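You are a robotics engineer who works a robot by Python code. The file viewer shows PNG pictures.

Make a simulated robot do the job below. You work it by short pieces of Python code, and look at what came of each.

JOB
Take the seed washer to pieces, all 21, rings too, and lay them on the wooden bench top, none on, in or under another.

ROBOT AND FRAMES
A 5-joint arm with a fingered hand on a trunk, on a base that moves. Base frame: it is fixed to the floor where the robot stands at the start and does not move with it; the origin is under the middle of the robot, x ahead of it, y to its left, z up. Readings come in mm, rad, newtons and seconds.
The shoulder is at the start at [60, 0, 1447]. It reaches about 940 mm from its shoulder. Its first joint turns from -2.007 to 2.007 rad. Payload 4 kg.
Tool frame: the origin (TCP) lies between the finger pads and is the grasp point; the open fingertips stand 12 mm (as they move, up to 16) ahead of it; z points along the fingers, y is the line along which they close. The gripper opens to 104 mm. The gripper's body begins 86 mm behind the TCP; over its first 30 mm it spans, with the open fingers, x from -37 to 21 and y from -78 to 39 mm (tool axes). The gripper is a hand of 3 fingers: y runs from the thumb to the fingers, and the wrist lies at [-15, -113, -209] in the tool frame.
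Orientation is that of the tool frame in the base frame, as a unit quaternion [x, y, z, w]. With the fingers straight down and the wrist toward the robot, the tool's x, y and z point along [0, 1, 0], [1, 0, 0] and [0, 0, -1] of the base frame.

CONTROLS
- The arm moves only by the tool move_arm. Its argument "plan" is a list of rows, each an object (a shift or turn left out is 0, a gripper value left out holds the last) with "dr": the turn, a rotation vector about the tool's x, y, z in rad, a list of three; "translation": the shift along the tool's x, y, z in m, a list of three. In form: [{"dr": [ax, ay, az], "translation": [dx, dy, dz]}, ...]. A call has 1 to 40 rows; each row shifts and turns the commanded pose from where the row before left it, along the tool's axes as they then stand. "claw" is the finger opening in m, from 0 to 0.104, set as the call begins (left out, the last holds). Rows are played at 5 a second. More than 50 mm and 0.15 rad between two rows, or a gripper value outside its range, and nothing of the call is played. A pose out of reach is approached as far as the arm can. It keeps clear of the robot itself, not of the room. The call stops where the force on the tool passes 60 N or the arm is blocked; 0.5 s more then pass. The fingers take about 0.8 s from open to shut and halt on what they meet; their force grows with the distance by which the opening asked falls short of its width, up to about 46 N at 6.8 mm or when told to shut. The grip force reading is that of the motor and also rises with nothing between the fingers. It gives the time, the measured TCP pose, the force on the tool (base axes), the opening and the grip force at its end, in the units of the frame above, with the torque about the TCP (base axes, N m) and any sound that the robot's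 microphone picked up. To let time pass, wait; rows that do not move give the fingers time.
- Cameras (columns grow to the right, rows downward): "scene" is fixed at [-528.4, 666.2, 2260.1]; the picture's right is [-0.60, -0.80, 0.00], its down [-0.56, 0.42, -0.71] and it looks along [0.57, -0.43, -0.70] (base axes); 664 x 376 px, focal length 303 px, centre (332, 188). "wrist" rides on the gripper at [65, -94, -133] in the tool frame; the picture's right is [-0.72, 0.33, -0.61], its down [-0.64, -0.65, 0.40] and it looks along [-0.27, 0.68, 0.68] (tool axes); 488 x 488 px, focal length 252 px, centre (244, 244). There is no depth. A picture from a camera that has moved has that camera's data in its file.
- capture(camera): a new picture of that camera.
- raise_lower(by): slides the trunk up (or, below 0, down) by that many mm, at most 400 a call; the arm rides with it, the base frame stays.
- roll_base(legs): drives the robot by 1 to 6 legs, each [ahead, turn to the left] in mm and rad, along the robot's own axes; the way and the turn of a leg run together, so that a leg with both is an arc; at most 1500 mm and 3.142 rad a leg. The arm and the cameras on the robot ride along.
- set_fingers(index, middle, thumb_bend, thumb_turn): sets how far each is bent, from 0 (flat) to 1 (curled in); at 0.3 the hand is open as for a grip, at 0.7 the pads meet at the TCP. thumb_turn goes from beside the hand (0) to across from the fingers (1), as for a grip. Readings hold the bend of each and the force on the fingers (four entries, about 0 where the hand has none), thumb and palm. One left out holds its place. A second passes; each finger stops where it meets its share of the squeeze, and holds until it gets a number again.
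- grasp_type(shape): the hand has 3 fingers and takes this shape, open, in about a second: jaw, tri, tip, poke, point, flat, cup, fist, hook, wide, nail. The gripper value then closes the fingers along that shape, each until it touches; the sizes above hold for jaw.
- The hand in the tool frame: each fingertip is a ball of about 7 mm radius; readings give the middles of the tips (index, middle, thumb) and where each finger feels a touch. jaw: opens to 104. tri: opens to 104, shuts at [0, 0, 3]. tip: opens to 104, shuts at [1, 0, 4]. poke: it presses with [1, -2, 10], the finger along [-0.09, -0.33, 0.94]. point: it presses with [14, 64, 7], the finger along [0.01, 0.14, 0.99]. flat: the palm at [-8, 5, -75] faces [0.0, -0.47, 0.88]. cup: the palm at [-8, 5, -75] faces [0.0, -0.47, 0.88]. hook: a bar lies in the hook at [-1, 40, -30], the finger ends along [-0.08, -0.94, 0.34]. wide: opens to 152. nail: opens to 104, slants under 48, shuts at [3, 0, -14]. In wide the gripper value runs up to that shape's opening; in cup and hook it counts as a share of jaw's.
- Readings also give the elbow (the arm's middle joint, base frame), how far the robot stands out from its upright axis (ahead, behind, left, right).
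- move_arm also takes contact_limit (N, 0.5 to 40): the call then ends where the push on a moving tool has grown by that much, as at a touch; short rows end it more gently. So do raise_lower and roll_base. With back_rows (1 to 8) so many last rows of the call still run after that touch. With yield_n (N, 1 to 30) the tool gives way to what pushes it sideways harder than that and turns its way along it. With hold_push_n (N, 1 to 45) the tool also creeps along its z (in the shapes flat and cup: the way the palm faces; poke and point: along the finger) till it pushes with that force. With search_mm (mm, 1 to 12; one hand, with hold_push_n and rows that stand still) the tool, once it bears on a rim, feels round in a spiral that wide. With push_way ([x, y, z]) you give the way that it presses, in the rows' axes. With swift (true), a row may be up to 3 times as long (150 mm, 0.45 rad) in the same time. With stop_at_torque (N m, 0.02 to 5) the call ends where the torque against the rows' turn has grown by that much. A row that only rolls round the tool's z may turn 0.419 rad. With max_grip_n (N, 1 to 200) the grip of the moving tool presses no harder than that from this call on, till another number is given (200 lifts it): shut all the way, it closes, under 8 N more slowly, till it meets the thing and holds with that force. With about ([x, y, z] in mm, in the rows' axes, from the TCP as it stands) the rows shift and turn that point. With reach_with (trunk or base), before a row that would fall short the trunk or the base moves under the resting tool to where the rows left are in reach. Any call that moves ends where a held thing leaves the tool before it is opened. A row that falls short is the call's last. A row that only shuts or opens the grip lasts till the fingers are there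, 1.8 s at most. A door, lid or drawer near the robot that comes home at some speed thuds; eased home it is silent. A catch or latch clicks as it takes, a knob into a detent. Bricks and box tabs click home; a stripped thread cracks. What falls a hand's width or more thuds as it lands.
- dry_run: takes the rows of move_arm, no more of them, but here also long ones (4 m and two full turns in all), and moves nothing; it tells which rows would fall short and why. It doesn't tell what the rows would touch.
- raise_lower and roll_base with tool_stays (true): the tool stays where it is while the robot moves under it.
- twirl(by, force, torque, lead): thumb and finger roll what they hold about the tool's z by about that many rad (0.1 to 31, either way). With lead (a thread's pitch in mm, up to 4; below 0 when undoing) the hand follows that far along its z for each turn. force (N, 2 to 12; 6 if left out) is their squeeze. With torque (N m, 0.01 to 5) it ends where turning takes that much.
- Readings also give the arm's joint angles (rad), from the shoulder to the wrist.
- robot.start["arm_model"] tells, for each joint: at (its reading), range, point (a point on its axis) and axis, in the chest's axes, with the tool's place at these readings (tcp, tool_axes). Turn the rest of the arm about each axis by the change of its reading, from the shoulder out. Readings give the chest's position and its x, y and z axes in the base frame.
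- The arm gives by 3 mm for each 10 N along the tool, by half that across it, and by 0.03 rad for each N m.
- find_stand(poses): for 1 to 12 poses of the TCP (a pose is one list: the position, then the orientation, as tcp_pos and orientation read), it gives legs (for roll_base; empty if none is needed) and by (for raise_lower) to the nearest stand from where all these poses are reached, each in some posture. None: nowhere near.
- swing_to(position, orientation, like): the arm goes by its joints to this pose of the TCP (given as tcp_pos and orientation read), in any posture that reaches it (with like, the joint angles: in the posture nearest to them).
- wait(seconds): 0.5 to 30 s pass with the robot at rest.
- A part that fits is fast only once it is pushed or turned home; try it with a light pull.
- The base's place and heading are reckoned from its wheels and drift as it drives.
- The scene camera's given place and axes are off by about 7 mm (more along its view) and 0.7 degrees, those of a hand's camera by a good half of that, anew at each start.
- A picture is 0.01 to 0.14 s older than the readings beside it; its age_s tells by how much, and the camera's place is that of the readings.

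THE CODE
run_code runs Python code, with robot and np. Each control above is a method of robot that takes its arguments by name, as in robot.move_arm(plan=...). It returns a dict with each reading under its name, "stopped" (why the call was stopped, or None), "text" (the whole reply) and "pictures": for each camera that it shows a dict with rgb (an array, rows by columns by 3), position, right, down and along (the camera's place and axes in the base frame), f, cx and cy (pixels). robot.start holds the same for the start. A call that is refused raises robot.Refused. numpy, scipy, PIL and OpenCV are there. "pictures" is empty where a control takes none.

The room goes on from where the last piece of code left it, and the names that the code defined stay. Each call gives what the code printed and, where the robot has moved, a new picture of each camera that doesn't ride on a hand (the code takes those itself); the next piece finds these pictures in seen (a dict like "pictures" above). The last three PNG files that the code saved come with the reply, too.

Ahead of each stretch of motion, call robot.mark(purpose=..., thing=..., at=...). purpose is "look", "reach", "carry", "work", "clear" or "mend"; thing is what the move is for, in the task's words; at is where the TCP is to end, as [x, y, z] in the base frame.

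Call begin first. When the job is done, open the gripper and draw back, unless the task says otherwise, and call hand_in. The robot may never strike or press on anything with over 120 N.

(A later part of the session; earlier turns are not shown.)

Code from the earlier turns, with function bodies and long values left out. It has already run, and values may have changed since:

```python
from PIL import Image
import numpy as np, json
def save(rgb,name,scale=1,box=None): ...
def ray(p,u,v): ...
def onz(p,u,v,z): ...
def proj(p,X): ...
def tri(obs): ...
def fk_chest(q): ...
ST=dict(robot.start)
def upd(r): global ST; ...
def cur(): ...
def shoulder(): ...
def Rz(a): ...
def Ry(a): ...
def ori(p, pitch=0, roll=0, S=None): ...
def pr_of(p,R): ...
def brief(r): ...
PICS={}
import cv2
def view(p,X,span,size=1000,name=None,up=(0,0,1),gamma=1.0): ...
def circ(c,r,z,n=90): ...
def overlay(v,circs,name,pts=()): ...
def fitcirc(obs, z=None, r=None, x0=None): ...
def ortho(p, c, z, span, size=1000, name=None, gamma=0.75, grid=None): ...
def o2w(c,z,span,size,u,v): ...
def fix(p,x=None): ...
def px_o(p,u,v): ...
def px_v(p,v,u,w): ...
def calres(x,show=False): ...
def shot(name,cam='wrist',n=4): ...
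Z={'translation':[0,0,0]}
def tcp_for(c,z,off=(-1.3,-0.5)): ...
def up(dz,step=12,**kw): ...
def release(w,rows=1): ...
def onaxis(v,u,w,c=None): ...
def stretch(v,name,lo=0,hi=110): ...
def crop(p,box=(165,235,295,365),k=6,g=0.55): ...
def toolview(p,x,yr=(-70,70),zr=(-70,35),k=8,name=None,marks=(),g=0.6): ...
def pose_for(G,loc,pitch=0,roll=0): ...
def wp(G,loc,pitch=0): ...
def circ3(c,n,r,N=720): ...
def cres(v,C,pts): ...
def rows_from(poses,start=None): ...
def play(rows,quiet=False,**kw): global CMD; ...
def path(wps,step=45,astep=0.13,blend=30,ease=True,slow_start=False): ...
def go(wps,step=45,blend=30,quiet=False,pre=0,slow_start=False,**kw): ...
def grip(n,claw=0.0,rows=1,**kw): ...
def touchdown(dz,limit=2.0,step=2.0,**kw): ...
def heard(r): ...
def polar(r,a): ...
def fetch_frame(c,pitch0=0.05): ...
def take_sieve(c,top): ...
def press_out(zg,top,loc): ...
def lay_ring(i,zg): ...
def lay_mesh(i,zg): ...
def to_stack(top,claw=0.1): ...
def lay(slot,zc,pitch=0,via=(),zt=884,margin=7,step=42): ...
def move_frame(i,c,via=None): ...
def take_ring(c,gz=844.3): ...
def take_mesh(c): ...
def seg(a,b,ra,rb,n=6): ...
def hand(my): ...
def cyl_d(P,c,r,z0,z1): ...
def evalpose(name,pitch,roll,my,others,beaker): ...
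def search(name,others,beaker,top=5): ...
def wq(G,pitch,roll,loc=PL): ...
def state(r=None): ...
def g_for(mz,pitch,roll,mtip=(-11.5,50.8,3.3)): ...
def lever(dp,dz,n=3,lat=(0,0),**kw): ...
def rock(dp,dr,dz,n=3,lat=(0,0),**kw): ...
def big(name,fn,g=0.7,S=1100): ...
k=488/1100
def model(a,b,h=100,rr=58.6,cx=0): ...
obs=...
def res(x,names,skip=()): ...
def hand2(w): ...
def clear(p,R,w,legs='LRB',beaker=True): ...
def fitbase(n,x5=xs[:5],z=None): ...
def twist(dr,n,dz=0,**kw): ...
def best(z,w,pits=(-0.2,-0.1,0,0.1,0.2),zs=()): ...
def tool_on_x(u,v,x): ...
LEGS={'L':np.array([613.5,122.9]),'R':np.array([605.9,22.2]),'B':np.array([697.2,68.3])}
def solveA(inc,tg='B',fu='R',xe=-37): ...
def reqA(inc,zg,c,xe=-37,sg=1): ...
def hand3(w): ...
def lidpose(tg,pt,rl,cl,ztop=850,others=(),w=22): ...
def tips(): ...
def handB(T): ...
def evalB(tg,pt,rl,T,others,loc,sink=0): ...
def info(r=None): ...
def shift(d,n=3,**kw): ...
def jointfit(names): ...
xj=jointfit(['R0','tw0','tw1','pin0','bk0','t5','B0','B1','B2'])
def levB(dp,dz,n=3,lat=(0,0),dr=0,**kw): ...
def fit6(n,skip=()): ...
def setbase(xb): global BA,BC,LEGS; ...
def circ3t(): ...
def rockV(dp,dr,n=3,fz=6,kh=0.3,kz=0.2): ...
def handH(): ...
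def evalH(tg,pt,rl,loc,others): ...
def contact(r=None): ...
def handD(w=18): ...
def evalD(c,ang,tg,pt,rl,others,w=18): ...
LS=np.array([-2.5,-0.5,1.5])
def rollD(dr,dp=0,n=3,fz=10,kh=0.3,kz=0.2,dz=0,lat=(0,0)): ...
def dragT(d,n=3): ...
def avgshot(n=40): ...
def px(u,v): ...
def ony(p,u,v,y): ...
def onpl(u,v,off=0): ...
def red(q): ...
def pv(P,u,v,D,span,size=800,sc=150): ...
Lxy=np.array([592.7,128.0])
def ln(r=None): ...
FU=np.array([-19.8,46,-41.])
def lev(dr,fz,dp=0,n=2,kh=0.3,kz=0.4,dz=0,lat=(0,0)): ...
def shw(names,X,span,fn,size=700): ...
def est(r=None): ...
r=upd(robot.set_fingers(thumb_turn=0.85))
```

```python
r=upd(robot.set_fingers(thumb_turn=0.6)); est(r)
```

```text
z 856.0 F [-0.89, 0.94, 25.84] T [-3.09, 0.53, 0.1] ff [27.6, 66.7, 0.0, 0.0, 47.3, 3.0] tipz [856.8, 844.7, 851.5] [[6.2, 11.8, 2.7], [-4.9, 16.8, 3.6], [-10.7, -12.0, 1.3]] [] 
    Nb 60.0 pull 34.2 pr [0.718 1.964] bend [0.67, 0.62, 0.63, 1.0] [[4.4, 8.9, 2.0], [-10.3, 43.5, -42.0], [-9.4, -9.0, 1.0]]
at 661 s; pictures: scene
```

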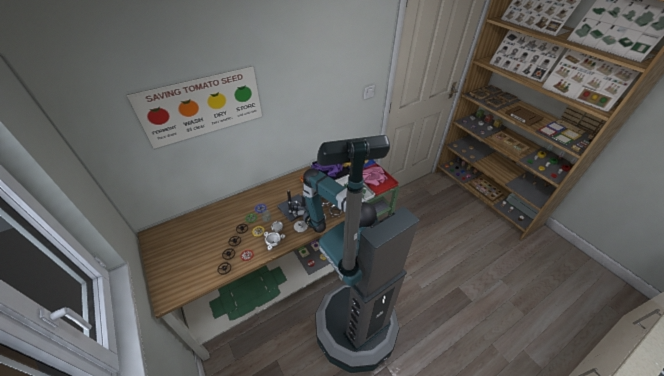

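```python
r=upd(robot.set_fingers(thumb_turn=0.3)); est(r)
if not heard(r):
    r=upd(robot.set_fingers(thumb_turn=0.1)); est(r)
```

```text
z 856.0 F [-0.32, 3.96, 26.49] T [-3.11, 0.48, 0.11] ff [27.7, 67.2, 0.1, 0.0, 47.0, 3.2] tipz [856.8, 844.7, 851.5] [[6.2, 11.8, 2.7], [-4.9, 16.8, 3.6], [-10.7, -12.0, 1.3]] [] 
    Nb 60.4 pull 33.9 pr [0.721 1.963] bend [0.67, 0.62, 0.63, 1.0] [[3.8, 8.7, 1.9], [-9.0, 44.4, -42.8], [-9.3, -9.3, 0.8]]
z 856.0 F [-0.45, 4.2, 26.72] T [-3.1, 0.51, 0.09] ff [27.7, 67.3, 0.0, 0.0, 46.9, 3.3] tipz [856.8, 844.7, 851.5] [[6.2, 11.8, 2.7], [-4.9, 16.8, 3.6], [-10.7, -12.0, 1.3]] [] 
    Nb 60.3 pull 33.6 pr [0.721 1.963] bend [0.67, 0.62, 0.63, 1.0] [[3.9, 9.0, 1.7], [-10.0, 43.7, -43.0], [-9.0, -8.5, 1.8]]
at 663 s; pictures: scene
```

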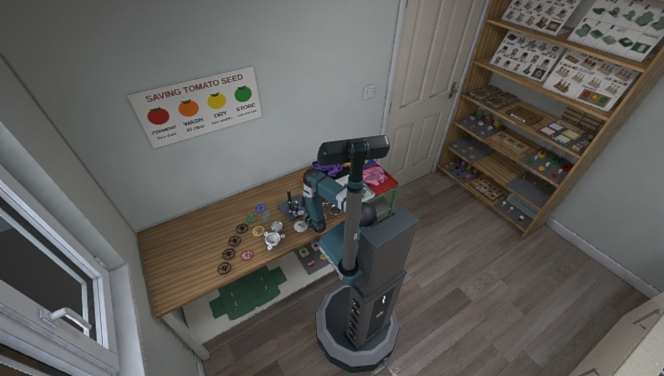

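```python
for dr,fz in ((0.05,31),(0.05,32)):
    r=lev(dr,fz,kh=0.1)
    if heard(r) or r['stopped']: break
```

```text
z 856.1 F [3.1, -5.2, 28.1] T [-4.12, 0.66, 0.49] ff [29.2, 79.8, 0.0, 0.0, 46.9, 4.0] tipz [856.6, 845.3, 851.9] [[6.2, 11.8, 2.7], [-3.8, 17.1, 3.3], [-11.1, -12.8, 0.5]] [] 
    Nb 80.6 pull 52.5 pr [0.71  1.988] cmd [0.735 2.099] inc -26.4 ful [586.8  76.5 815.2] [[4.1, 10.3, 3.2], [-9.1, 42.8, -43.7], [-8.8, -7.6, 1.1]]
z 855.9 F [3.9, -12.3, 32.1] T [-4.76, 0.79, 0.63] ff [32.7, 95.6, 0.0, 0.1, 47.2, 3.4] tipz [856.1, 844.8, 851.7] [[6.2, 11.8, 2.7], [-3.8, 17.1, 3.3], [-10.6, -11.1, -0.6]] [] 
    Nb 94.6 pull 62.5 pr [0.702 2.013] cmd [0.735 2.149] inc -27.8 ful [586.7  77.3 813.9] [[4.3, 10.8, 4.0], [-10.0, 42.4, -44.5], [-8.8, -8.9, 1.0]]
at 664 s; pictures: scene
```

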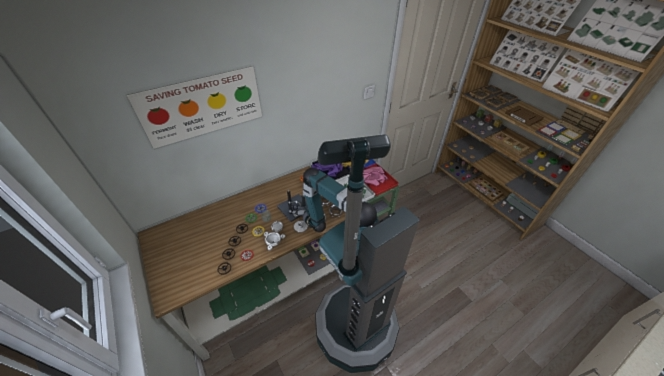

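```python
PICS['W5']=avgshot(10); big('W5','w6.png'); est(); print(ST['text'])
```

```text
z 855.9 F [3.9, -12.3, 32.1] T [-4.76, 0.79, 0.63] ff [32.7, 95.6, 0.0, 0.1, 47.2, 3.4] tipz [856.1, 844.8, 851.7] [[6.2, 11.8, 2.7], [-3.8, 17.1, 3.3], [-10.6, -11.1, -0.6]] [] 
    Nb 94.6 pull 62.5 pr [0.702 2.013] bend [0.67, 0.62, 0.64, 1.0] [[4.3, 10.8, 4.0], [-10.0, 42.4, -44.5], [-8.8, -8.9, 1.0]]
time_s: 664.2
tcp_pos: [594.9, 125.9, 855.9]
orientation: [0.676, 0.077, 0.605, -0.414]
contact_force: [3.9, -12.3, 32.1]
ft_torque: [-4.76, 0.79, 0.63]
gripper_width: 14.5
grip_force: 89.7
shape: fingers
bend: [0.67, 0.62, 0.64, 1.0]
finger forces: [32.7, 95.6, 0.0, 0.1, 47.2, 3.4]
fingertips: [[6.2, 11.8, 2.7], [-3.8, 17.1, 3.3], [-10.6, -11.1, -0.6]]
touch: [[4.3, 10.8, 4.0], [-10.0, 42.4, -44.5], [-8.8, -8.9, 1.0]]
joint angles: [-0.164, 1.461, 0.0, 1.902, 0.0, -1.566, 2.014]
elbow: [406.6, 73.3, 1236.6]
joints allow a turn about the tool's z of: [0.0, 0.0]
trunk travel left (down, up): [-748.0, 242.0]
robot x, y, heading: [9.6, 30.7, -0.029]
stands out: [609.0, 286.0, 326.0, 326.0]
chest position: [6.6, 28.9, 1235.9]
chest axes: [[0.9996, -0.0266, 0.0018], [0.0266, 0.9996, 0.0009], [-0.0018, -0.0008, 1.0]]
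at 664 s; pictures: w6.png
```

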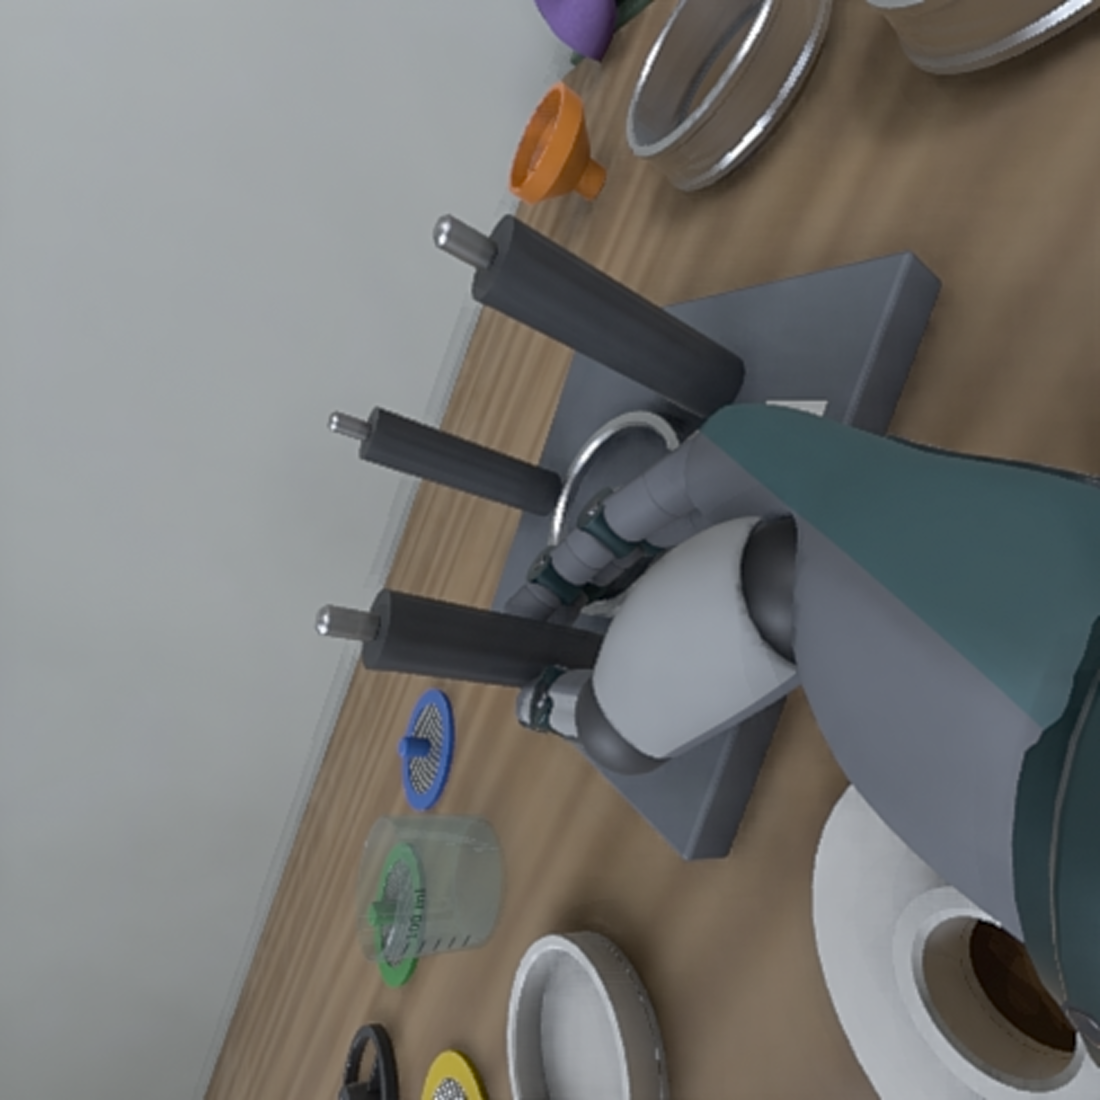

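```python
robot.mark(purpose='clear',thing='leg',at=[594,126,852])
r=lev(-0.16,22,kh=0.0,n=3)
r=upd(robot.set_fingers(thumb_turn=1.0)); est(r)
r=lev(-0.16,8,kh=0.2,n=3)
r=lev(-0.14,0,kh=0.2,n=3)
```

```text
z 852.8 F [-3.7, 13.6, 27.4] T [-1.92, 0.31, -0.27] ff [27.2, 54.0, 0.1, 0.0, 48.8, 2.4] tipz [854.0, 841.7, 850.8] [[6.2, 11.8, 2.7], [-5.3, 16.3, 3.9], [-8.4, -14.3, 0.7]] [] 
    Nb 37.4 pull 10.0 pr [0.725 1.93 ] cmd [0.735 1.987] inc -23.3 ful [586.9  73.5 814.5] [[4.3, 9.2, 2.6], [-9.4, 44.6, -40.8], [-7.0, -10.0, 2.2]]
z 852.7 F [-5.37, 16.54, 28.68] T [-2.2, 0.35, -0.3] ff [27.7, 57.9, 0.0, 0.1, 49.9, 3.5] tipz [853.4, 841.6, 850.7] [[5.4, 11.2, 3.1], [-5.3, 16.3, 3.9], [-8.4, -14.3, 0.7]] [] 
    Nb 42.8 pull 14.1 pr [0.728 1.931] bend [0.68, 0.63, 0.62, 1.0] [[4.5, 8.8, 1.5], [-9.4, 43.6, -40.5], [-7.4, -11.7, 1.4]]
z 852.0 F [3.1, -10.1, 14.2] T [-0.75, -0.34, -0.02] ff [33.9, 25.6, 0.1, 0.0, 42.3, 0.1] tipz [855.1, 840.1, 852.4] [[7.0, 12.2, 3.3], [-6.8, 18.4, 3.9], [-4.1, -14.4, 1.0]] [] 
    Nb 12.6 pull -1.6 pr [0.746 1.814] cmd [0.735 1.83 ] inc -17.2 ful [589.5  71.2 819.5] [[5.8, 9.7, 3.2], [-7.9, 14.3, 3.8], [-3.3, -10.1, 2.0]]
z 849.7 F [2.7, -10.0, 9.4] T [-0.39, -0.61, 0.11] ff [33.5, 19.7, 0.0, 0.0, 42.2, 0.1] tipz [853.6, 837.1, 853.9] [[7.4, 15.4, 4.6], [-8.9, 17.9, 5.0], [1.5, -14.4, 1.8]] [] 
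    Nb 5.9 pull -3.5 pr [0.751 1.689] cmd [0.735 1.689] inc -11.4 ful [591.2  69.1 824.1] [[6.5, 11.5, 3.9], [-9.8, 14.9, 3.7], [2.3, -9.7, 2.3]]
at 668 s; pictures: scene
```

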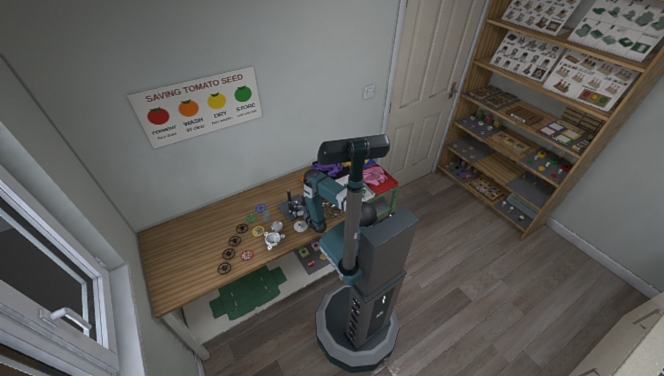

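```python
p,R=cur()
robot.mark(purpose='clear',thing='leg',at=[594,128,960])
r=play(rows_from([(p+[0,0,1],R)])+[Z]*2,claw=0.045,max_grip_n=200,quiet=True); ln(r); print(r['shape'])
CMD=cur()
r=go([wq(np.r_[Lxy,975],0.76,1.45,LS)],slow_start=True)
shot('W6','wrist',n=6); big('W6','w7.png')
```

```text
z 849.7 F [0.16, -0.98, 0.75] T [-0.06, 0.01, 0.02] ff [0.0, 1.6, 0.0, 0.0, 0.0, 0.0] tipz [849.8, 833.1, 856.8] [[6.7, 30.3, 4.6], [-10.4, 30.4, 4.2], [1.0, -31.0, 2.9]] [] 
jaw
{'time_s': 670.8, 'stopped': None, 'tcp_pos': [591.2, 126.5, 978.6], 'contact_force': [0.2, -0.8, 0.2], 'ft_torque': [-0.01, 0.01, 0.02], 'gripper_width': 44.8, 'grip_force': 0.0, 'finger forces': [0.1, 0.0, 0.1, 0.0, 0.0, 0.1]}
   err [-1.168 -0.463  0.85 ] tips [[5.4, 28.8, 4.4], [-11.3, 29.6, 3.3], [-0.5, -31.0, 3.2]] touch None
at 671 s; pictures: scene, w7.png
```

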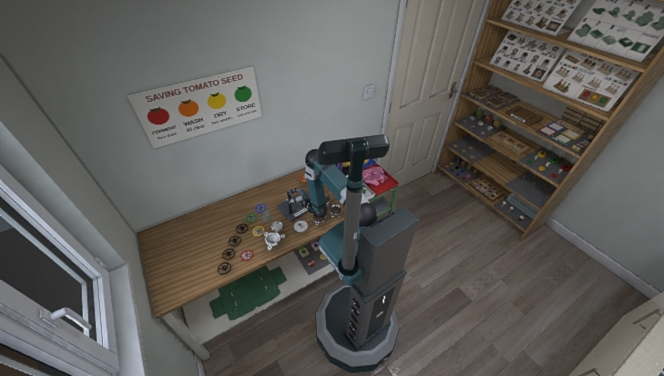

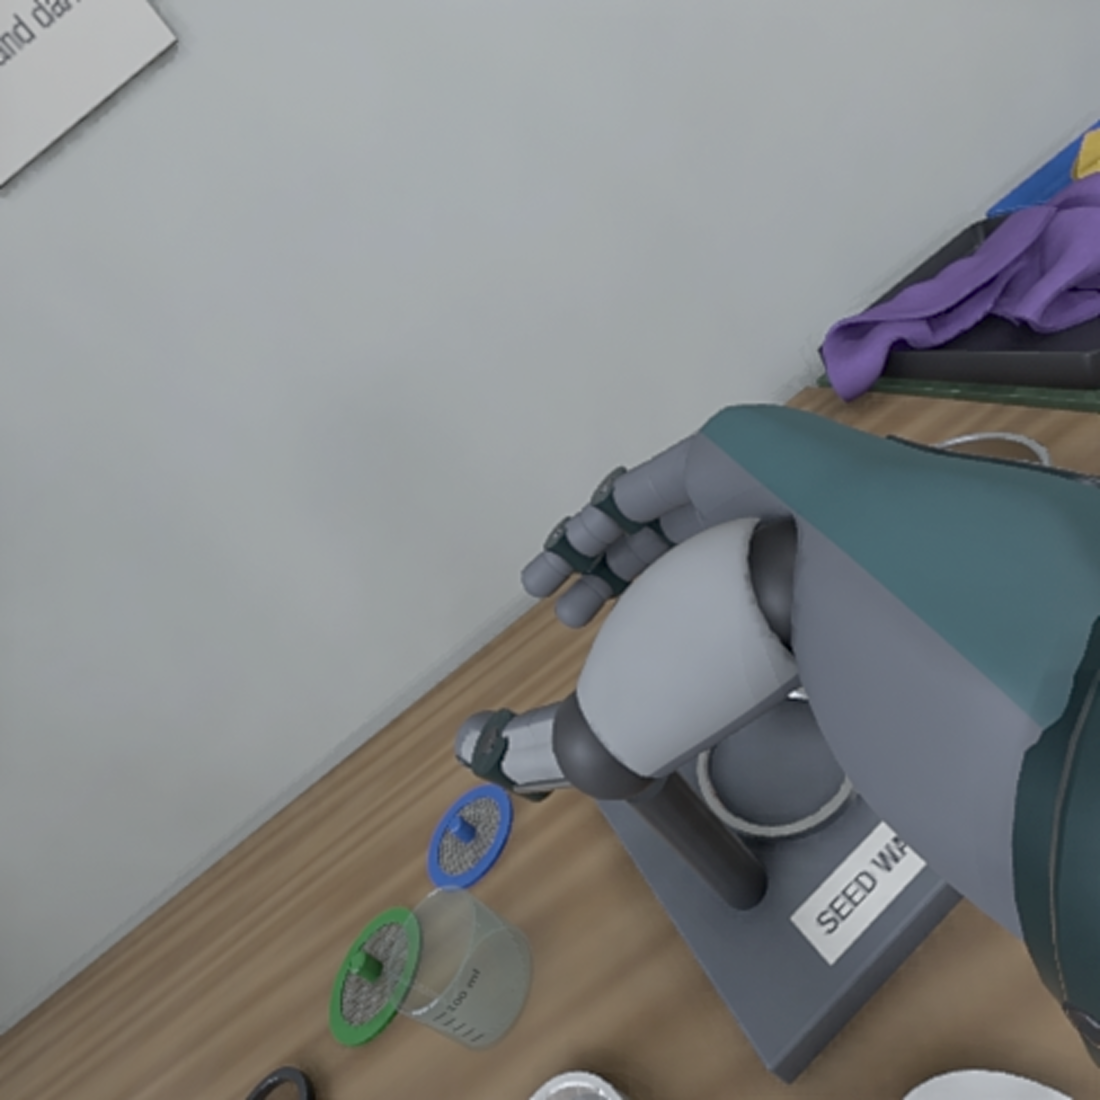

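```python
def rob(): return np.array(ST['robot x, y, heading'],float)
c=rob(); th=np.arctan2(c[1]-Lxy[1],c[0]-Lxy[0])%(2*np.pi); h=th-np.pi/2; print(np.degrees(th),h,np.linalg.norm(c[:2]-Lxy))
robot.mark(purpose='reach',thing='leg',at=[592,127,978])
try:
    r=upd(robot.roll_base(legs=[[0,h-c[2]]],tool_stays=True)); print(r['text'])
except robot.Refused as e: print('refused',e)
CMD=cur()
```

```text
189.4718807975957 1.7361118330693683 591.2609660716662
time_s: 672.3
tcp_pos: [591.8, 127.0, 976.1]
orientation: [0.721, 0.287, 0.584, -0.239]
contact_force: [-0.2, -0.8, -0.4]
ft_torque: [0.02, 0.01, -0.02]
gripper_width: 44.8
grip_force: 0.0
shape: jaw
bend: [0.53, 0.53, 0.51, 1.0]
finger forces: [0.1, 0.0, 0.0, 0.1, 0.0, 0.0]
fingertips: [[5.4, 28.8, 4.4], [-11.3, 29.6, 3.3], [-0.5, -31.0, 3.2]]
joint angles: [-0.068, 1.079, 0.0, 2.225, 0.0, -1.566, 1.454]
elbow: [382.2, 66.6, 1365.1]
trunk travel left (down, up): [-748.0, 242.0]
robot x, y, heading: [7.0, 26.4, 0.041]
stands out: [620.0, 286.0, 326.0, 326.0]
chest position: [9.2, 29.5, 1234.2]
chest axes: [[0.9991, 0.0427, 0.0], [-0.0427, 0.9991, 0.0], [0.0, 0.0, 1.0]]
cut short: leg 1
at 672 s; pictures: scene
```

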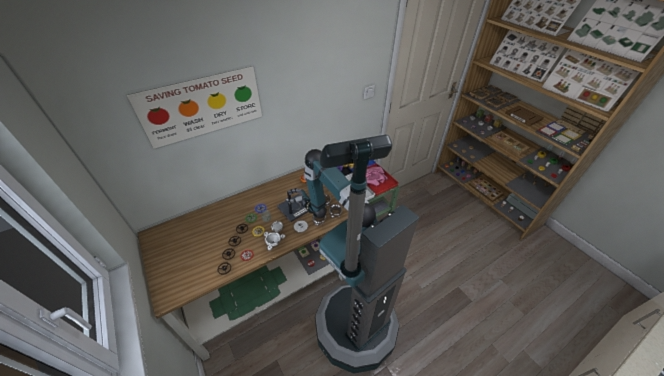

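```python
c=rob()
robot.mark(purpose='reach',thing='leg',at=[592,127,978])
r=upd(robot.roll_base(legs=[[0,h-c[2]]])); print(r['robot x, y, heading'],r['tcp_pos'],r['stopped'],r['joint angles'])
CMD=cur(); Sh=shoulder(); print(Sh)
p=CMD[0]; a0=np.arctan2(*(p[:2]-Sh[:2])[::-1]); r0=np.linalg.norm(p[:2]-Sh[:2])
e=wq(np.r_[Lxy,975],0.76,1.45,LS); a1=np.arctan2(*(e[:2]-Sh[:2])[::-1]); r1=np.linalg.norm(e[:2]-Sh[:2])
wps=[np.r_[Sh[:2]+(r0+(r1-r0)*f)*np.array([np.cos(a0+(a1-a0)*f),np.sin(a0+(a1-a0)*f)]),978,0.76,1.45] for f in np.linspace(0,1,9)[1:]]
rows=path(wps,blend=60); print(len(rows),robot.dry_run(plan=rows)['text'][:400])
```

```text
[7.5, 29.5, 1.734] [-159.9, 595.8, 978.2] None [-0.068, 1.079, 0.0, 2.225, 0.0, -1.564, 1.454]
[  -0.94   88.59 1234.2 ]
25 every row is in reach
fingertips at the last pose, as now bent (base frame): [[615.0, 108.0, 984.0], [612.0, 106.0, 967.0], [576.0, 154.0, 978.0]]
at 677 s; pictures: scene
```

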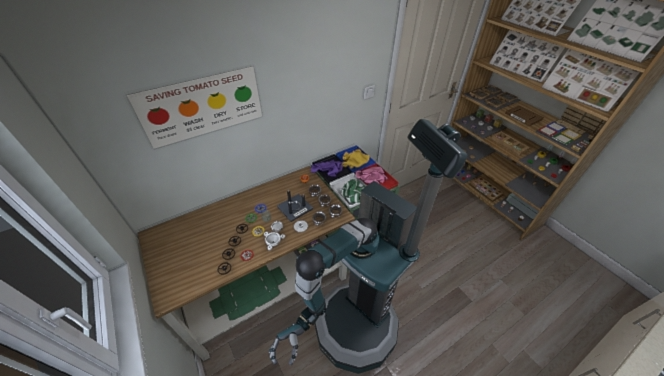

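```python
r=play(rows,quiet=True); print(r['tcp_pos'],r['joint angles'],r['stopped'])
c=rob(); RR=np.linalg.norm(c[:2]-Lxy); print(RR)
r=upd(robot.roll_base(legs=[[RR*0.36,-0.36]])); print(r['robot x, y, heading'],r['tcp_pos'],r['stopped'])
CMD=cur(); shot('X0','wrist',n=6); big('X0','x0.png')
```

```text
[593.4, 127.9, 980.1] [1.731, 1.084, 0.0, 2.042, 0.0, -1.389, 1.454] None
593.4317905201912
[10.8, 245.5, 1.373] [593.2, 129.7, 979.3] None
at 684 s; pictures: scene, x0.png
```

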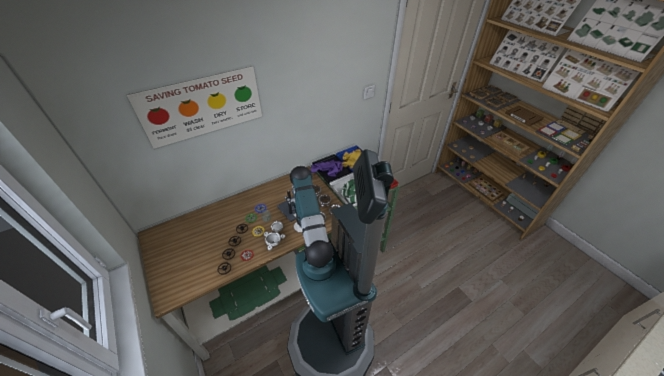

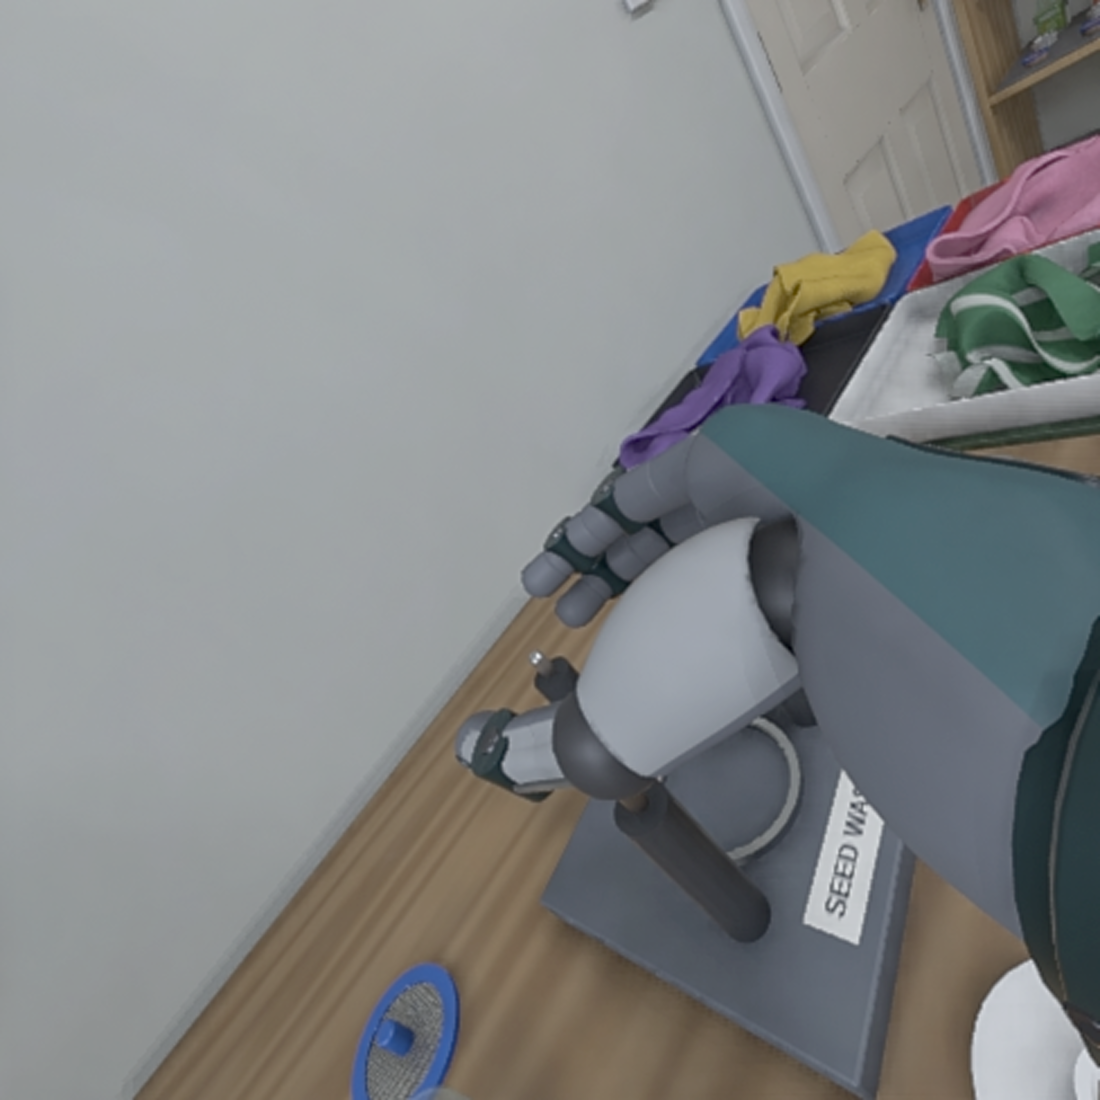

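```python
P=PICS['X0']; print(onz(P,746*k,917*k,821), onz(P,642*k,812*k,903))
obs['X0']=dict(BL=(541,902),FL=(866,1094),pB=(536,656)); xb=fitbase('X0',xj[:5])
```

```text
[590.211 142.913 821.   ] [590.857 142.923 903.   ]
[617.13   95.46  823.897   0.05 ] [ 0.1  0.3 -0.1 -0.   0.1 -0.3]
FL [535.518 173.34  823.897]
FR [543.628   9.883 823.897]
BL [690.632 181.037 823.897]
BR [698.742  17.579 823.897]
pL [585.88  143.218 921.977]
pR [590.761  44.843 921.977]
pB [673.518  98.258 921.977]
at 684 s; pictures: none, as the robot has not moved
```

```python
Lxy=np.array([590.0,143.0])
robot.mark(purpose='reach',thing='leg',at=[590,143,880])
r=go([wq(np.r_[Lxy,945],0.76,1.42,LS),wq(np.r_[Lxy,878],0.76,1.42,LS)],step=35,blend=10); info(r)
shot('X1','wrist',n=6); big('X1','x1.png')
```

```text
{'time_s': 685.3, 'stopped': None, 'tcp_pos': [591.5, 141.2, 882.2], 'contact_force': [0.0, -0.7, 0.1], 'ft_torque': [-0.06, -0.01, -0.01], 'gripper_width': 45.1, 'grip_force': 0.0, 'finger forces': [0.0, 0.0, 0.0, 0.0, 0.1, 0.0]}
   err [ 2.225 -1.089  1.422] tips [[5.4, 28.8, 4.4], [-11.3, 29.6, 3.3], [-0.5, -31.0, 3.2]] touch None 
pinch [592.2 141.9 879.4] pr [0.76  1.422] F [0.0, -0.7, 0.1] T [-0.06, -0.01, -0.01] ff [0.0, 0.0, 0.0, 0.0, 0.1, 0.0] [] 
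    tips [[605.7, 115.7, 887.0], [601.6, 113.2, 871.0], [584.6, 171.5, 880.5]] [[5.4, 28.8, 4.4], [-11.3, 29.6, 3.3], [-0.5, -31.0, 3.2]] [0.53, 0.53, 0.51, 1.0]
at 685 s; pictures: scene, x1.png
```

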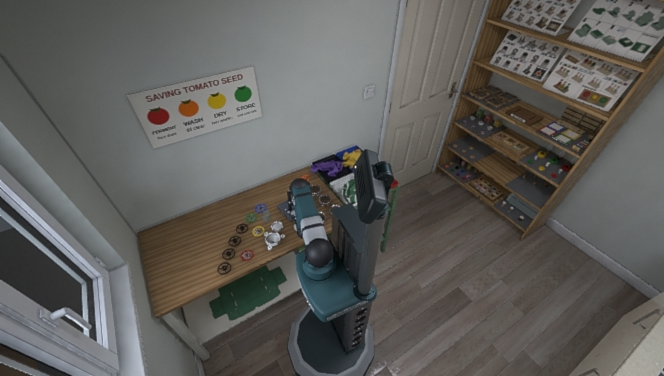

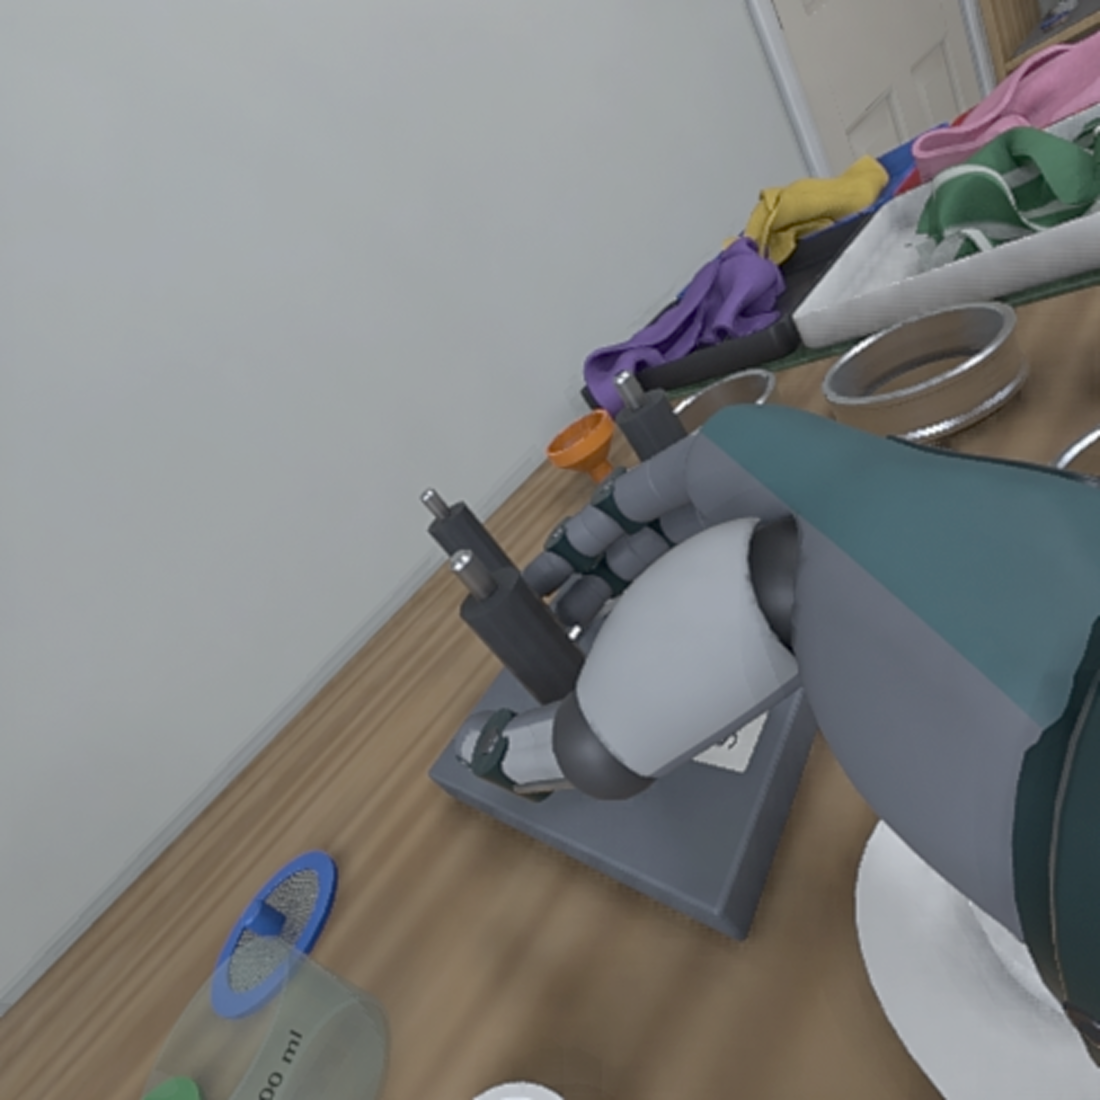

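```python
obs['X1']=dict(pL=(460,556),pB=(429,493),pR=(623,376),BL=(428,774),FL=(720,921)); xb=fitbase('X1',xj[:5]); setbase(xb)
p,R=cur(); print('leg in tool',R.T@(np.r_[LEGS['L'],879]-p))
print(tri([(PICS['X1'],494*k,594*k),(PICS['X0'],642*k,812*k)]))
print(tri([(PICS['X1'],429*k,493*k),(PICS['X0'],536*k,656*k)]))
```

```text
[620.237  93.704 821.585   0.042] [-0.7  4.6 -2.  -0.9  1.2 -2.3  0.4 -0.7  0.7 -1.7]
FL [539.226 172.209 821.585]
FR [546.08    8.694 821.585]
BL [694.395 178.713 821.585]
BR [701.249  15.198 821.585]
pL [589.355 141.701 919.664]
pR [593.48   43.291 919.664]
pB [676.645  96.068 919.664]
{'L': array([589.355, 141.701]), 'R': array([593.48 ,  43.291]), 'B': array([676.645,  96.068])} [619.827  93.686] 0.041888838069673764
leg in tool [-3.514 -1.206 -1.135]
(array([587.274, 142.676, 906.336]), [1.4, 1.4])
(array([678.29 ,  95.643, 918.546]), [0.7, 0.7])
at 685 s; pictures: none, as the robot has not moved
```

```python
robot.mark(purpose='work',thing='leg, unscrewed',at=[588,140,882])
p,R=cur(); CMD=(p,R); q=p+R@np.array([0,-1.0,-3.6])
r=play(rows_from([(q,R)])+[Z]*3,claw=0,max_grip_n=200,quiet=True); r=upd(robot.wait(seconds=0.6)); ln(r); print(r['touch'])
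def legc():
    t=[np.array(x,float) for x in ST['touch'] if x is not None]
    return np.mean([np.mean(t[:-1],0),t[-1]],0) if len(t)>1 else np.array(LS)
def tq(r=None):
    r=r or ST; p,R=cur(); F=np.array(r.get('mean force',r['contact_force'])); c=legc(); T=np.array(r['ft_torque'])+np.cross(-(R@c)/1000,F)
    print('yaw %.3f'%np.arctan2(R[1,2],R[0,2]),'leg',(p+R@c).round(1),'F',F,'Tleg',T.round(2),'ff',r['finger forces'],r['fingertips'],r.get('touch'),heard(r),r['stopped'] or '')
tq()
c=rob(); G=cur()[0]+cur()[1]@legc(); d=G[:2]-c[:2]; hd=np.array([np.cos(c[2]),np.sin(c[2])]); print('ahead',d@hd,'right',d@np.array([hd[1],-hd[0]]))
```

```text
z 882.3 F [0.47, -0.44, 0.11] T [0.0, 0.0, 0.01] ff [0.7, 0.7, 0.0, 0.0, 0.9, 0.0] tipz [887.7, 871.1, 882.2] [[6.2, 21.8, 4.5], [-11.0, 22.1, 4.0], [0.7, -11.6, 2.5]] [] 
[[5.8, 16.2, 3.2], [-10.1, 15.9, 5.9], [-0.3, -4.4, 4.4]]
yaw 0.317 leg [593.5 137.8 880.2] F [ 0.47 -0.44  0.11] Tleg [0.   0.   0.01] ff [0.7, 0.7, 0.0, 0.0, 0.9, 0.0] [[6.2, 21.8, 4.5], [-11.0, 22.1, 4.0], [0.7, -11.6, 2.5]] [[5.8, 16.2, 3.2], [-10.1, 15.9, 5.9], [-0.3, -4.4, 4.4]] [] 
ahead 8.939911503772242 right 592.5324241070608
at 687 s; pictures: scene
```

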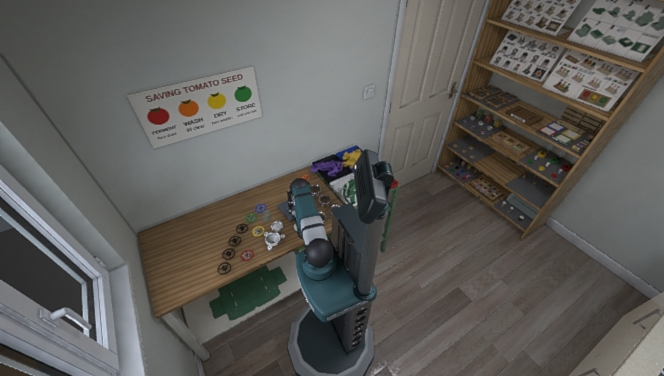

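```python
p,R=cur(); q=p+R@np.array([0,2.5,0.0]); CMD=(p,R)
r=play(rows_from([(q,R)])+[Z]*3,quiet=True); r=upd(robot.wait(seconds=0.5)); tq(r)
PICS['X2']=avgshot(20)
```

```text
yaw 0.317 leg [592.6 137.9 880.8] F [-2.99  5.15 -0.08] Tleg [-0.06 -0.05  0.03] ff [25.6, 12.4, 0.0, 0.0, 44.4, 0.0] [[6.2, 19.2, 3.2], [-9.7, 19.3, 3.3], [0.5, -9.7, 2.0]] [[6.1, 16.3, 3.0], [-9.6, 15.1, 5.3], [0.9, -5.7, 2.1]] []
at 689 s; pictures: scene
```

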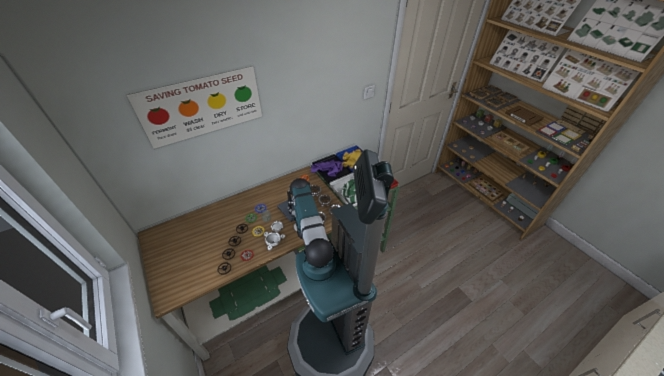

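```python
def arc(dth):
    global CMD
    c=rob(); G=cur()[0]+cur()[1]@legc(); d=G[:2]-c[:2]; hd=np.array([np.cos(c[2]),np.sin(c[2])]); rr=d@np.array([hd[1],-hd[0]])
    r=upd(robot.roll_base(legs=[[-rr*dth,dth]])); CMD=cur(); tq(r); return r
r=arc(0.08)
r=arc(0.08)
```

```text
yaw 0.391 leg [591.3 136.4 880.8] F [-2.   6.   0.2] Tleg [ 0.    0.06 -0.07] ff [25.3, 12.1, 0.0, 0.1, 44.0, 0.0] [[5.9, 18.0, 3.0], [-11.5, 17.8, 1.6], [0.8, -10.5, 2.1]] [[5.9, 14.6, 2.0], [-10.3, 13.3, 3.4], [1.0, -6.8, 2.5]] [] 
yaw 0.464 leg [589.4 133.5 881.6] F [-0.2 -0.5 -0.1] Tleg [-0.06  0.05 -0.18] ff [28.1, 14.8, 0.0, 0.0, 41.2, 0.0] [[5.9, 18.0, 3.0], [-10.8, 18.1, 2.8], [0.8, -10.5, 2.1]] [[5.9, 14.7, 2.4], [-10.6, 14.1, 4.5], [1.4, -6.4, 2.1]] []
at 691 s; pictures: scene
```

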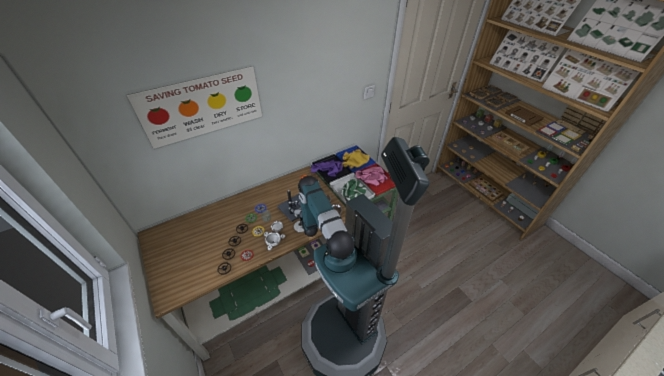

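```python
r=arc(0.08)
r=arc(0.08)
PICS['X3']=avgshot(20); big('X3','x3.png'); print(rob())
```

```text
yaw 0.545 leg [589.4 133.2 881.4] F [-4.4  3.5  0.5] Tleg [ 0.02  0.06 -0.06] ff [26.8, 11.1, 0.0, 0.0, 38.3, 0.0] [[5.9, 18.0, 3.0], [-10.5, 17.6, 2.3], [1.0, -9.5, 3.1]] [[5.4, 14.9, 2.8], [-10.2, 14.4, 5.4], [2.1, -6.6, 4.1]] [] 
yaw 0.622 leg [588.7 132.6 881.7] F [-1.5  2.1  1.9] Tleg [-0.03  0.06 -0.13] ff [26.1, 11.3, 0.1, 0.0, 36.3, 0.0] [[5.0, 17.8, 3.7], [-10.9, 16.8, 1.9], [-0.2, -9.7, 2.1]] [[6.0, 14.4, 3.8], [-8.2, 14.1, 7.1], [1.4, -5.5, 3.0]] [] 
[ 4.4   50.5    1.694]
at 693 s; pictures: scene, x3.png
```

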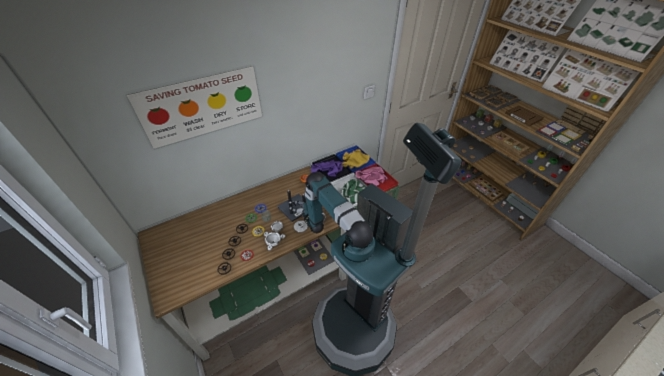

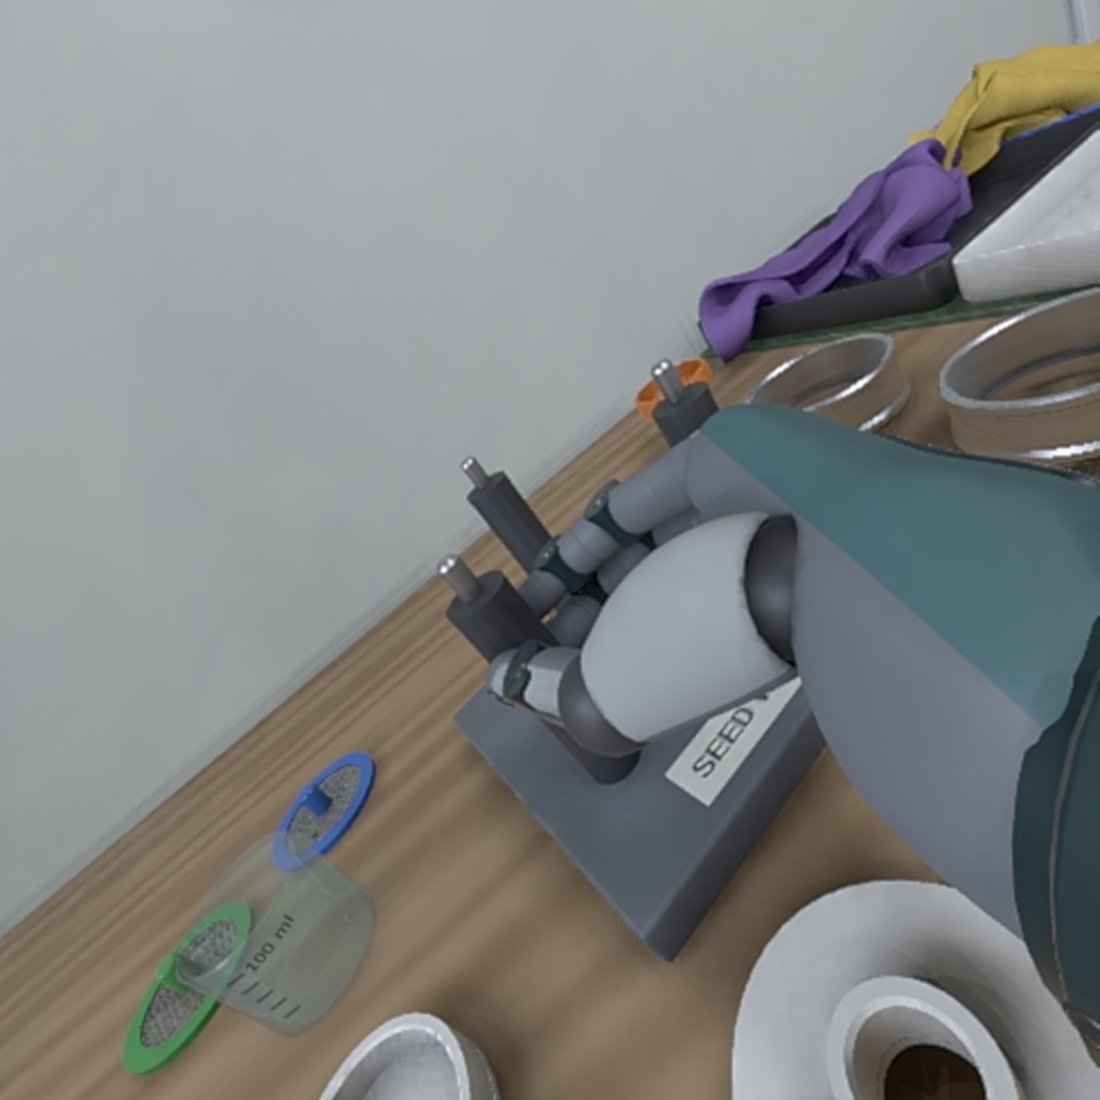

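```python
obs['X3']=dict(pL=(446,561),pB=(468,462),pR=(661,365),BL=(453,718),FL=(648,944)); xb=fitbase('X3',xj[:5])
r=upd(robot.wait(seconds=1.0)); tq(r)
# leg texture before / after, in the hand's own frame
a=PICS['X2']['rgb']; b=PICS['X3']['rgb']
cr=lambda im: cv2.resize(im[235:360,185:310],(750,750),interpolation=cv2.INTER_CUBIC)
Image.fromarray((255*(np.clip(np.hstack([cr(a),cr(b)]),0,255)/255)**0.55).astype(np.uint8)).save('x4.png')
```

```text
[618.458  89.635 821.268   0.086] [-0.1  2.2 -1.  -0.7  1.6 -1.6  0.5  2.  -0.7 -1.5]
FL [534.067 164.495 821.268]
FR [548.117   1.441 821.268]
BL [688.799 177.828 821.268]
BR [702.849  14.774 821.268]
pL [585.492 136.224 919.347]
pR [593.947  38.092 919.347]
pB [674.707  94.481 919.347]
yaw 0.623 leg [588.2 132.6 881. ] F [-1.48  5.19  1.28] Tleg [ 0.05  0.04 -0.13] ff [24.1, 10.8, 0.0, 0.0, 37.3, 0.1] [[5.0, 17.8, 3.7], [-10.9, 16.8, 1.9], [-0.2, -9.7, 2.1]] [[6.2, 13.4, 3.7], [-10.0, 14.0, 7.2], [0.4, -6.1, 3.0]] []
at 694 s; pictures: scene, x4.png
```

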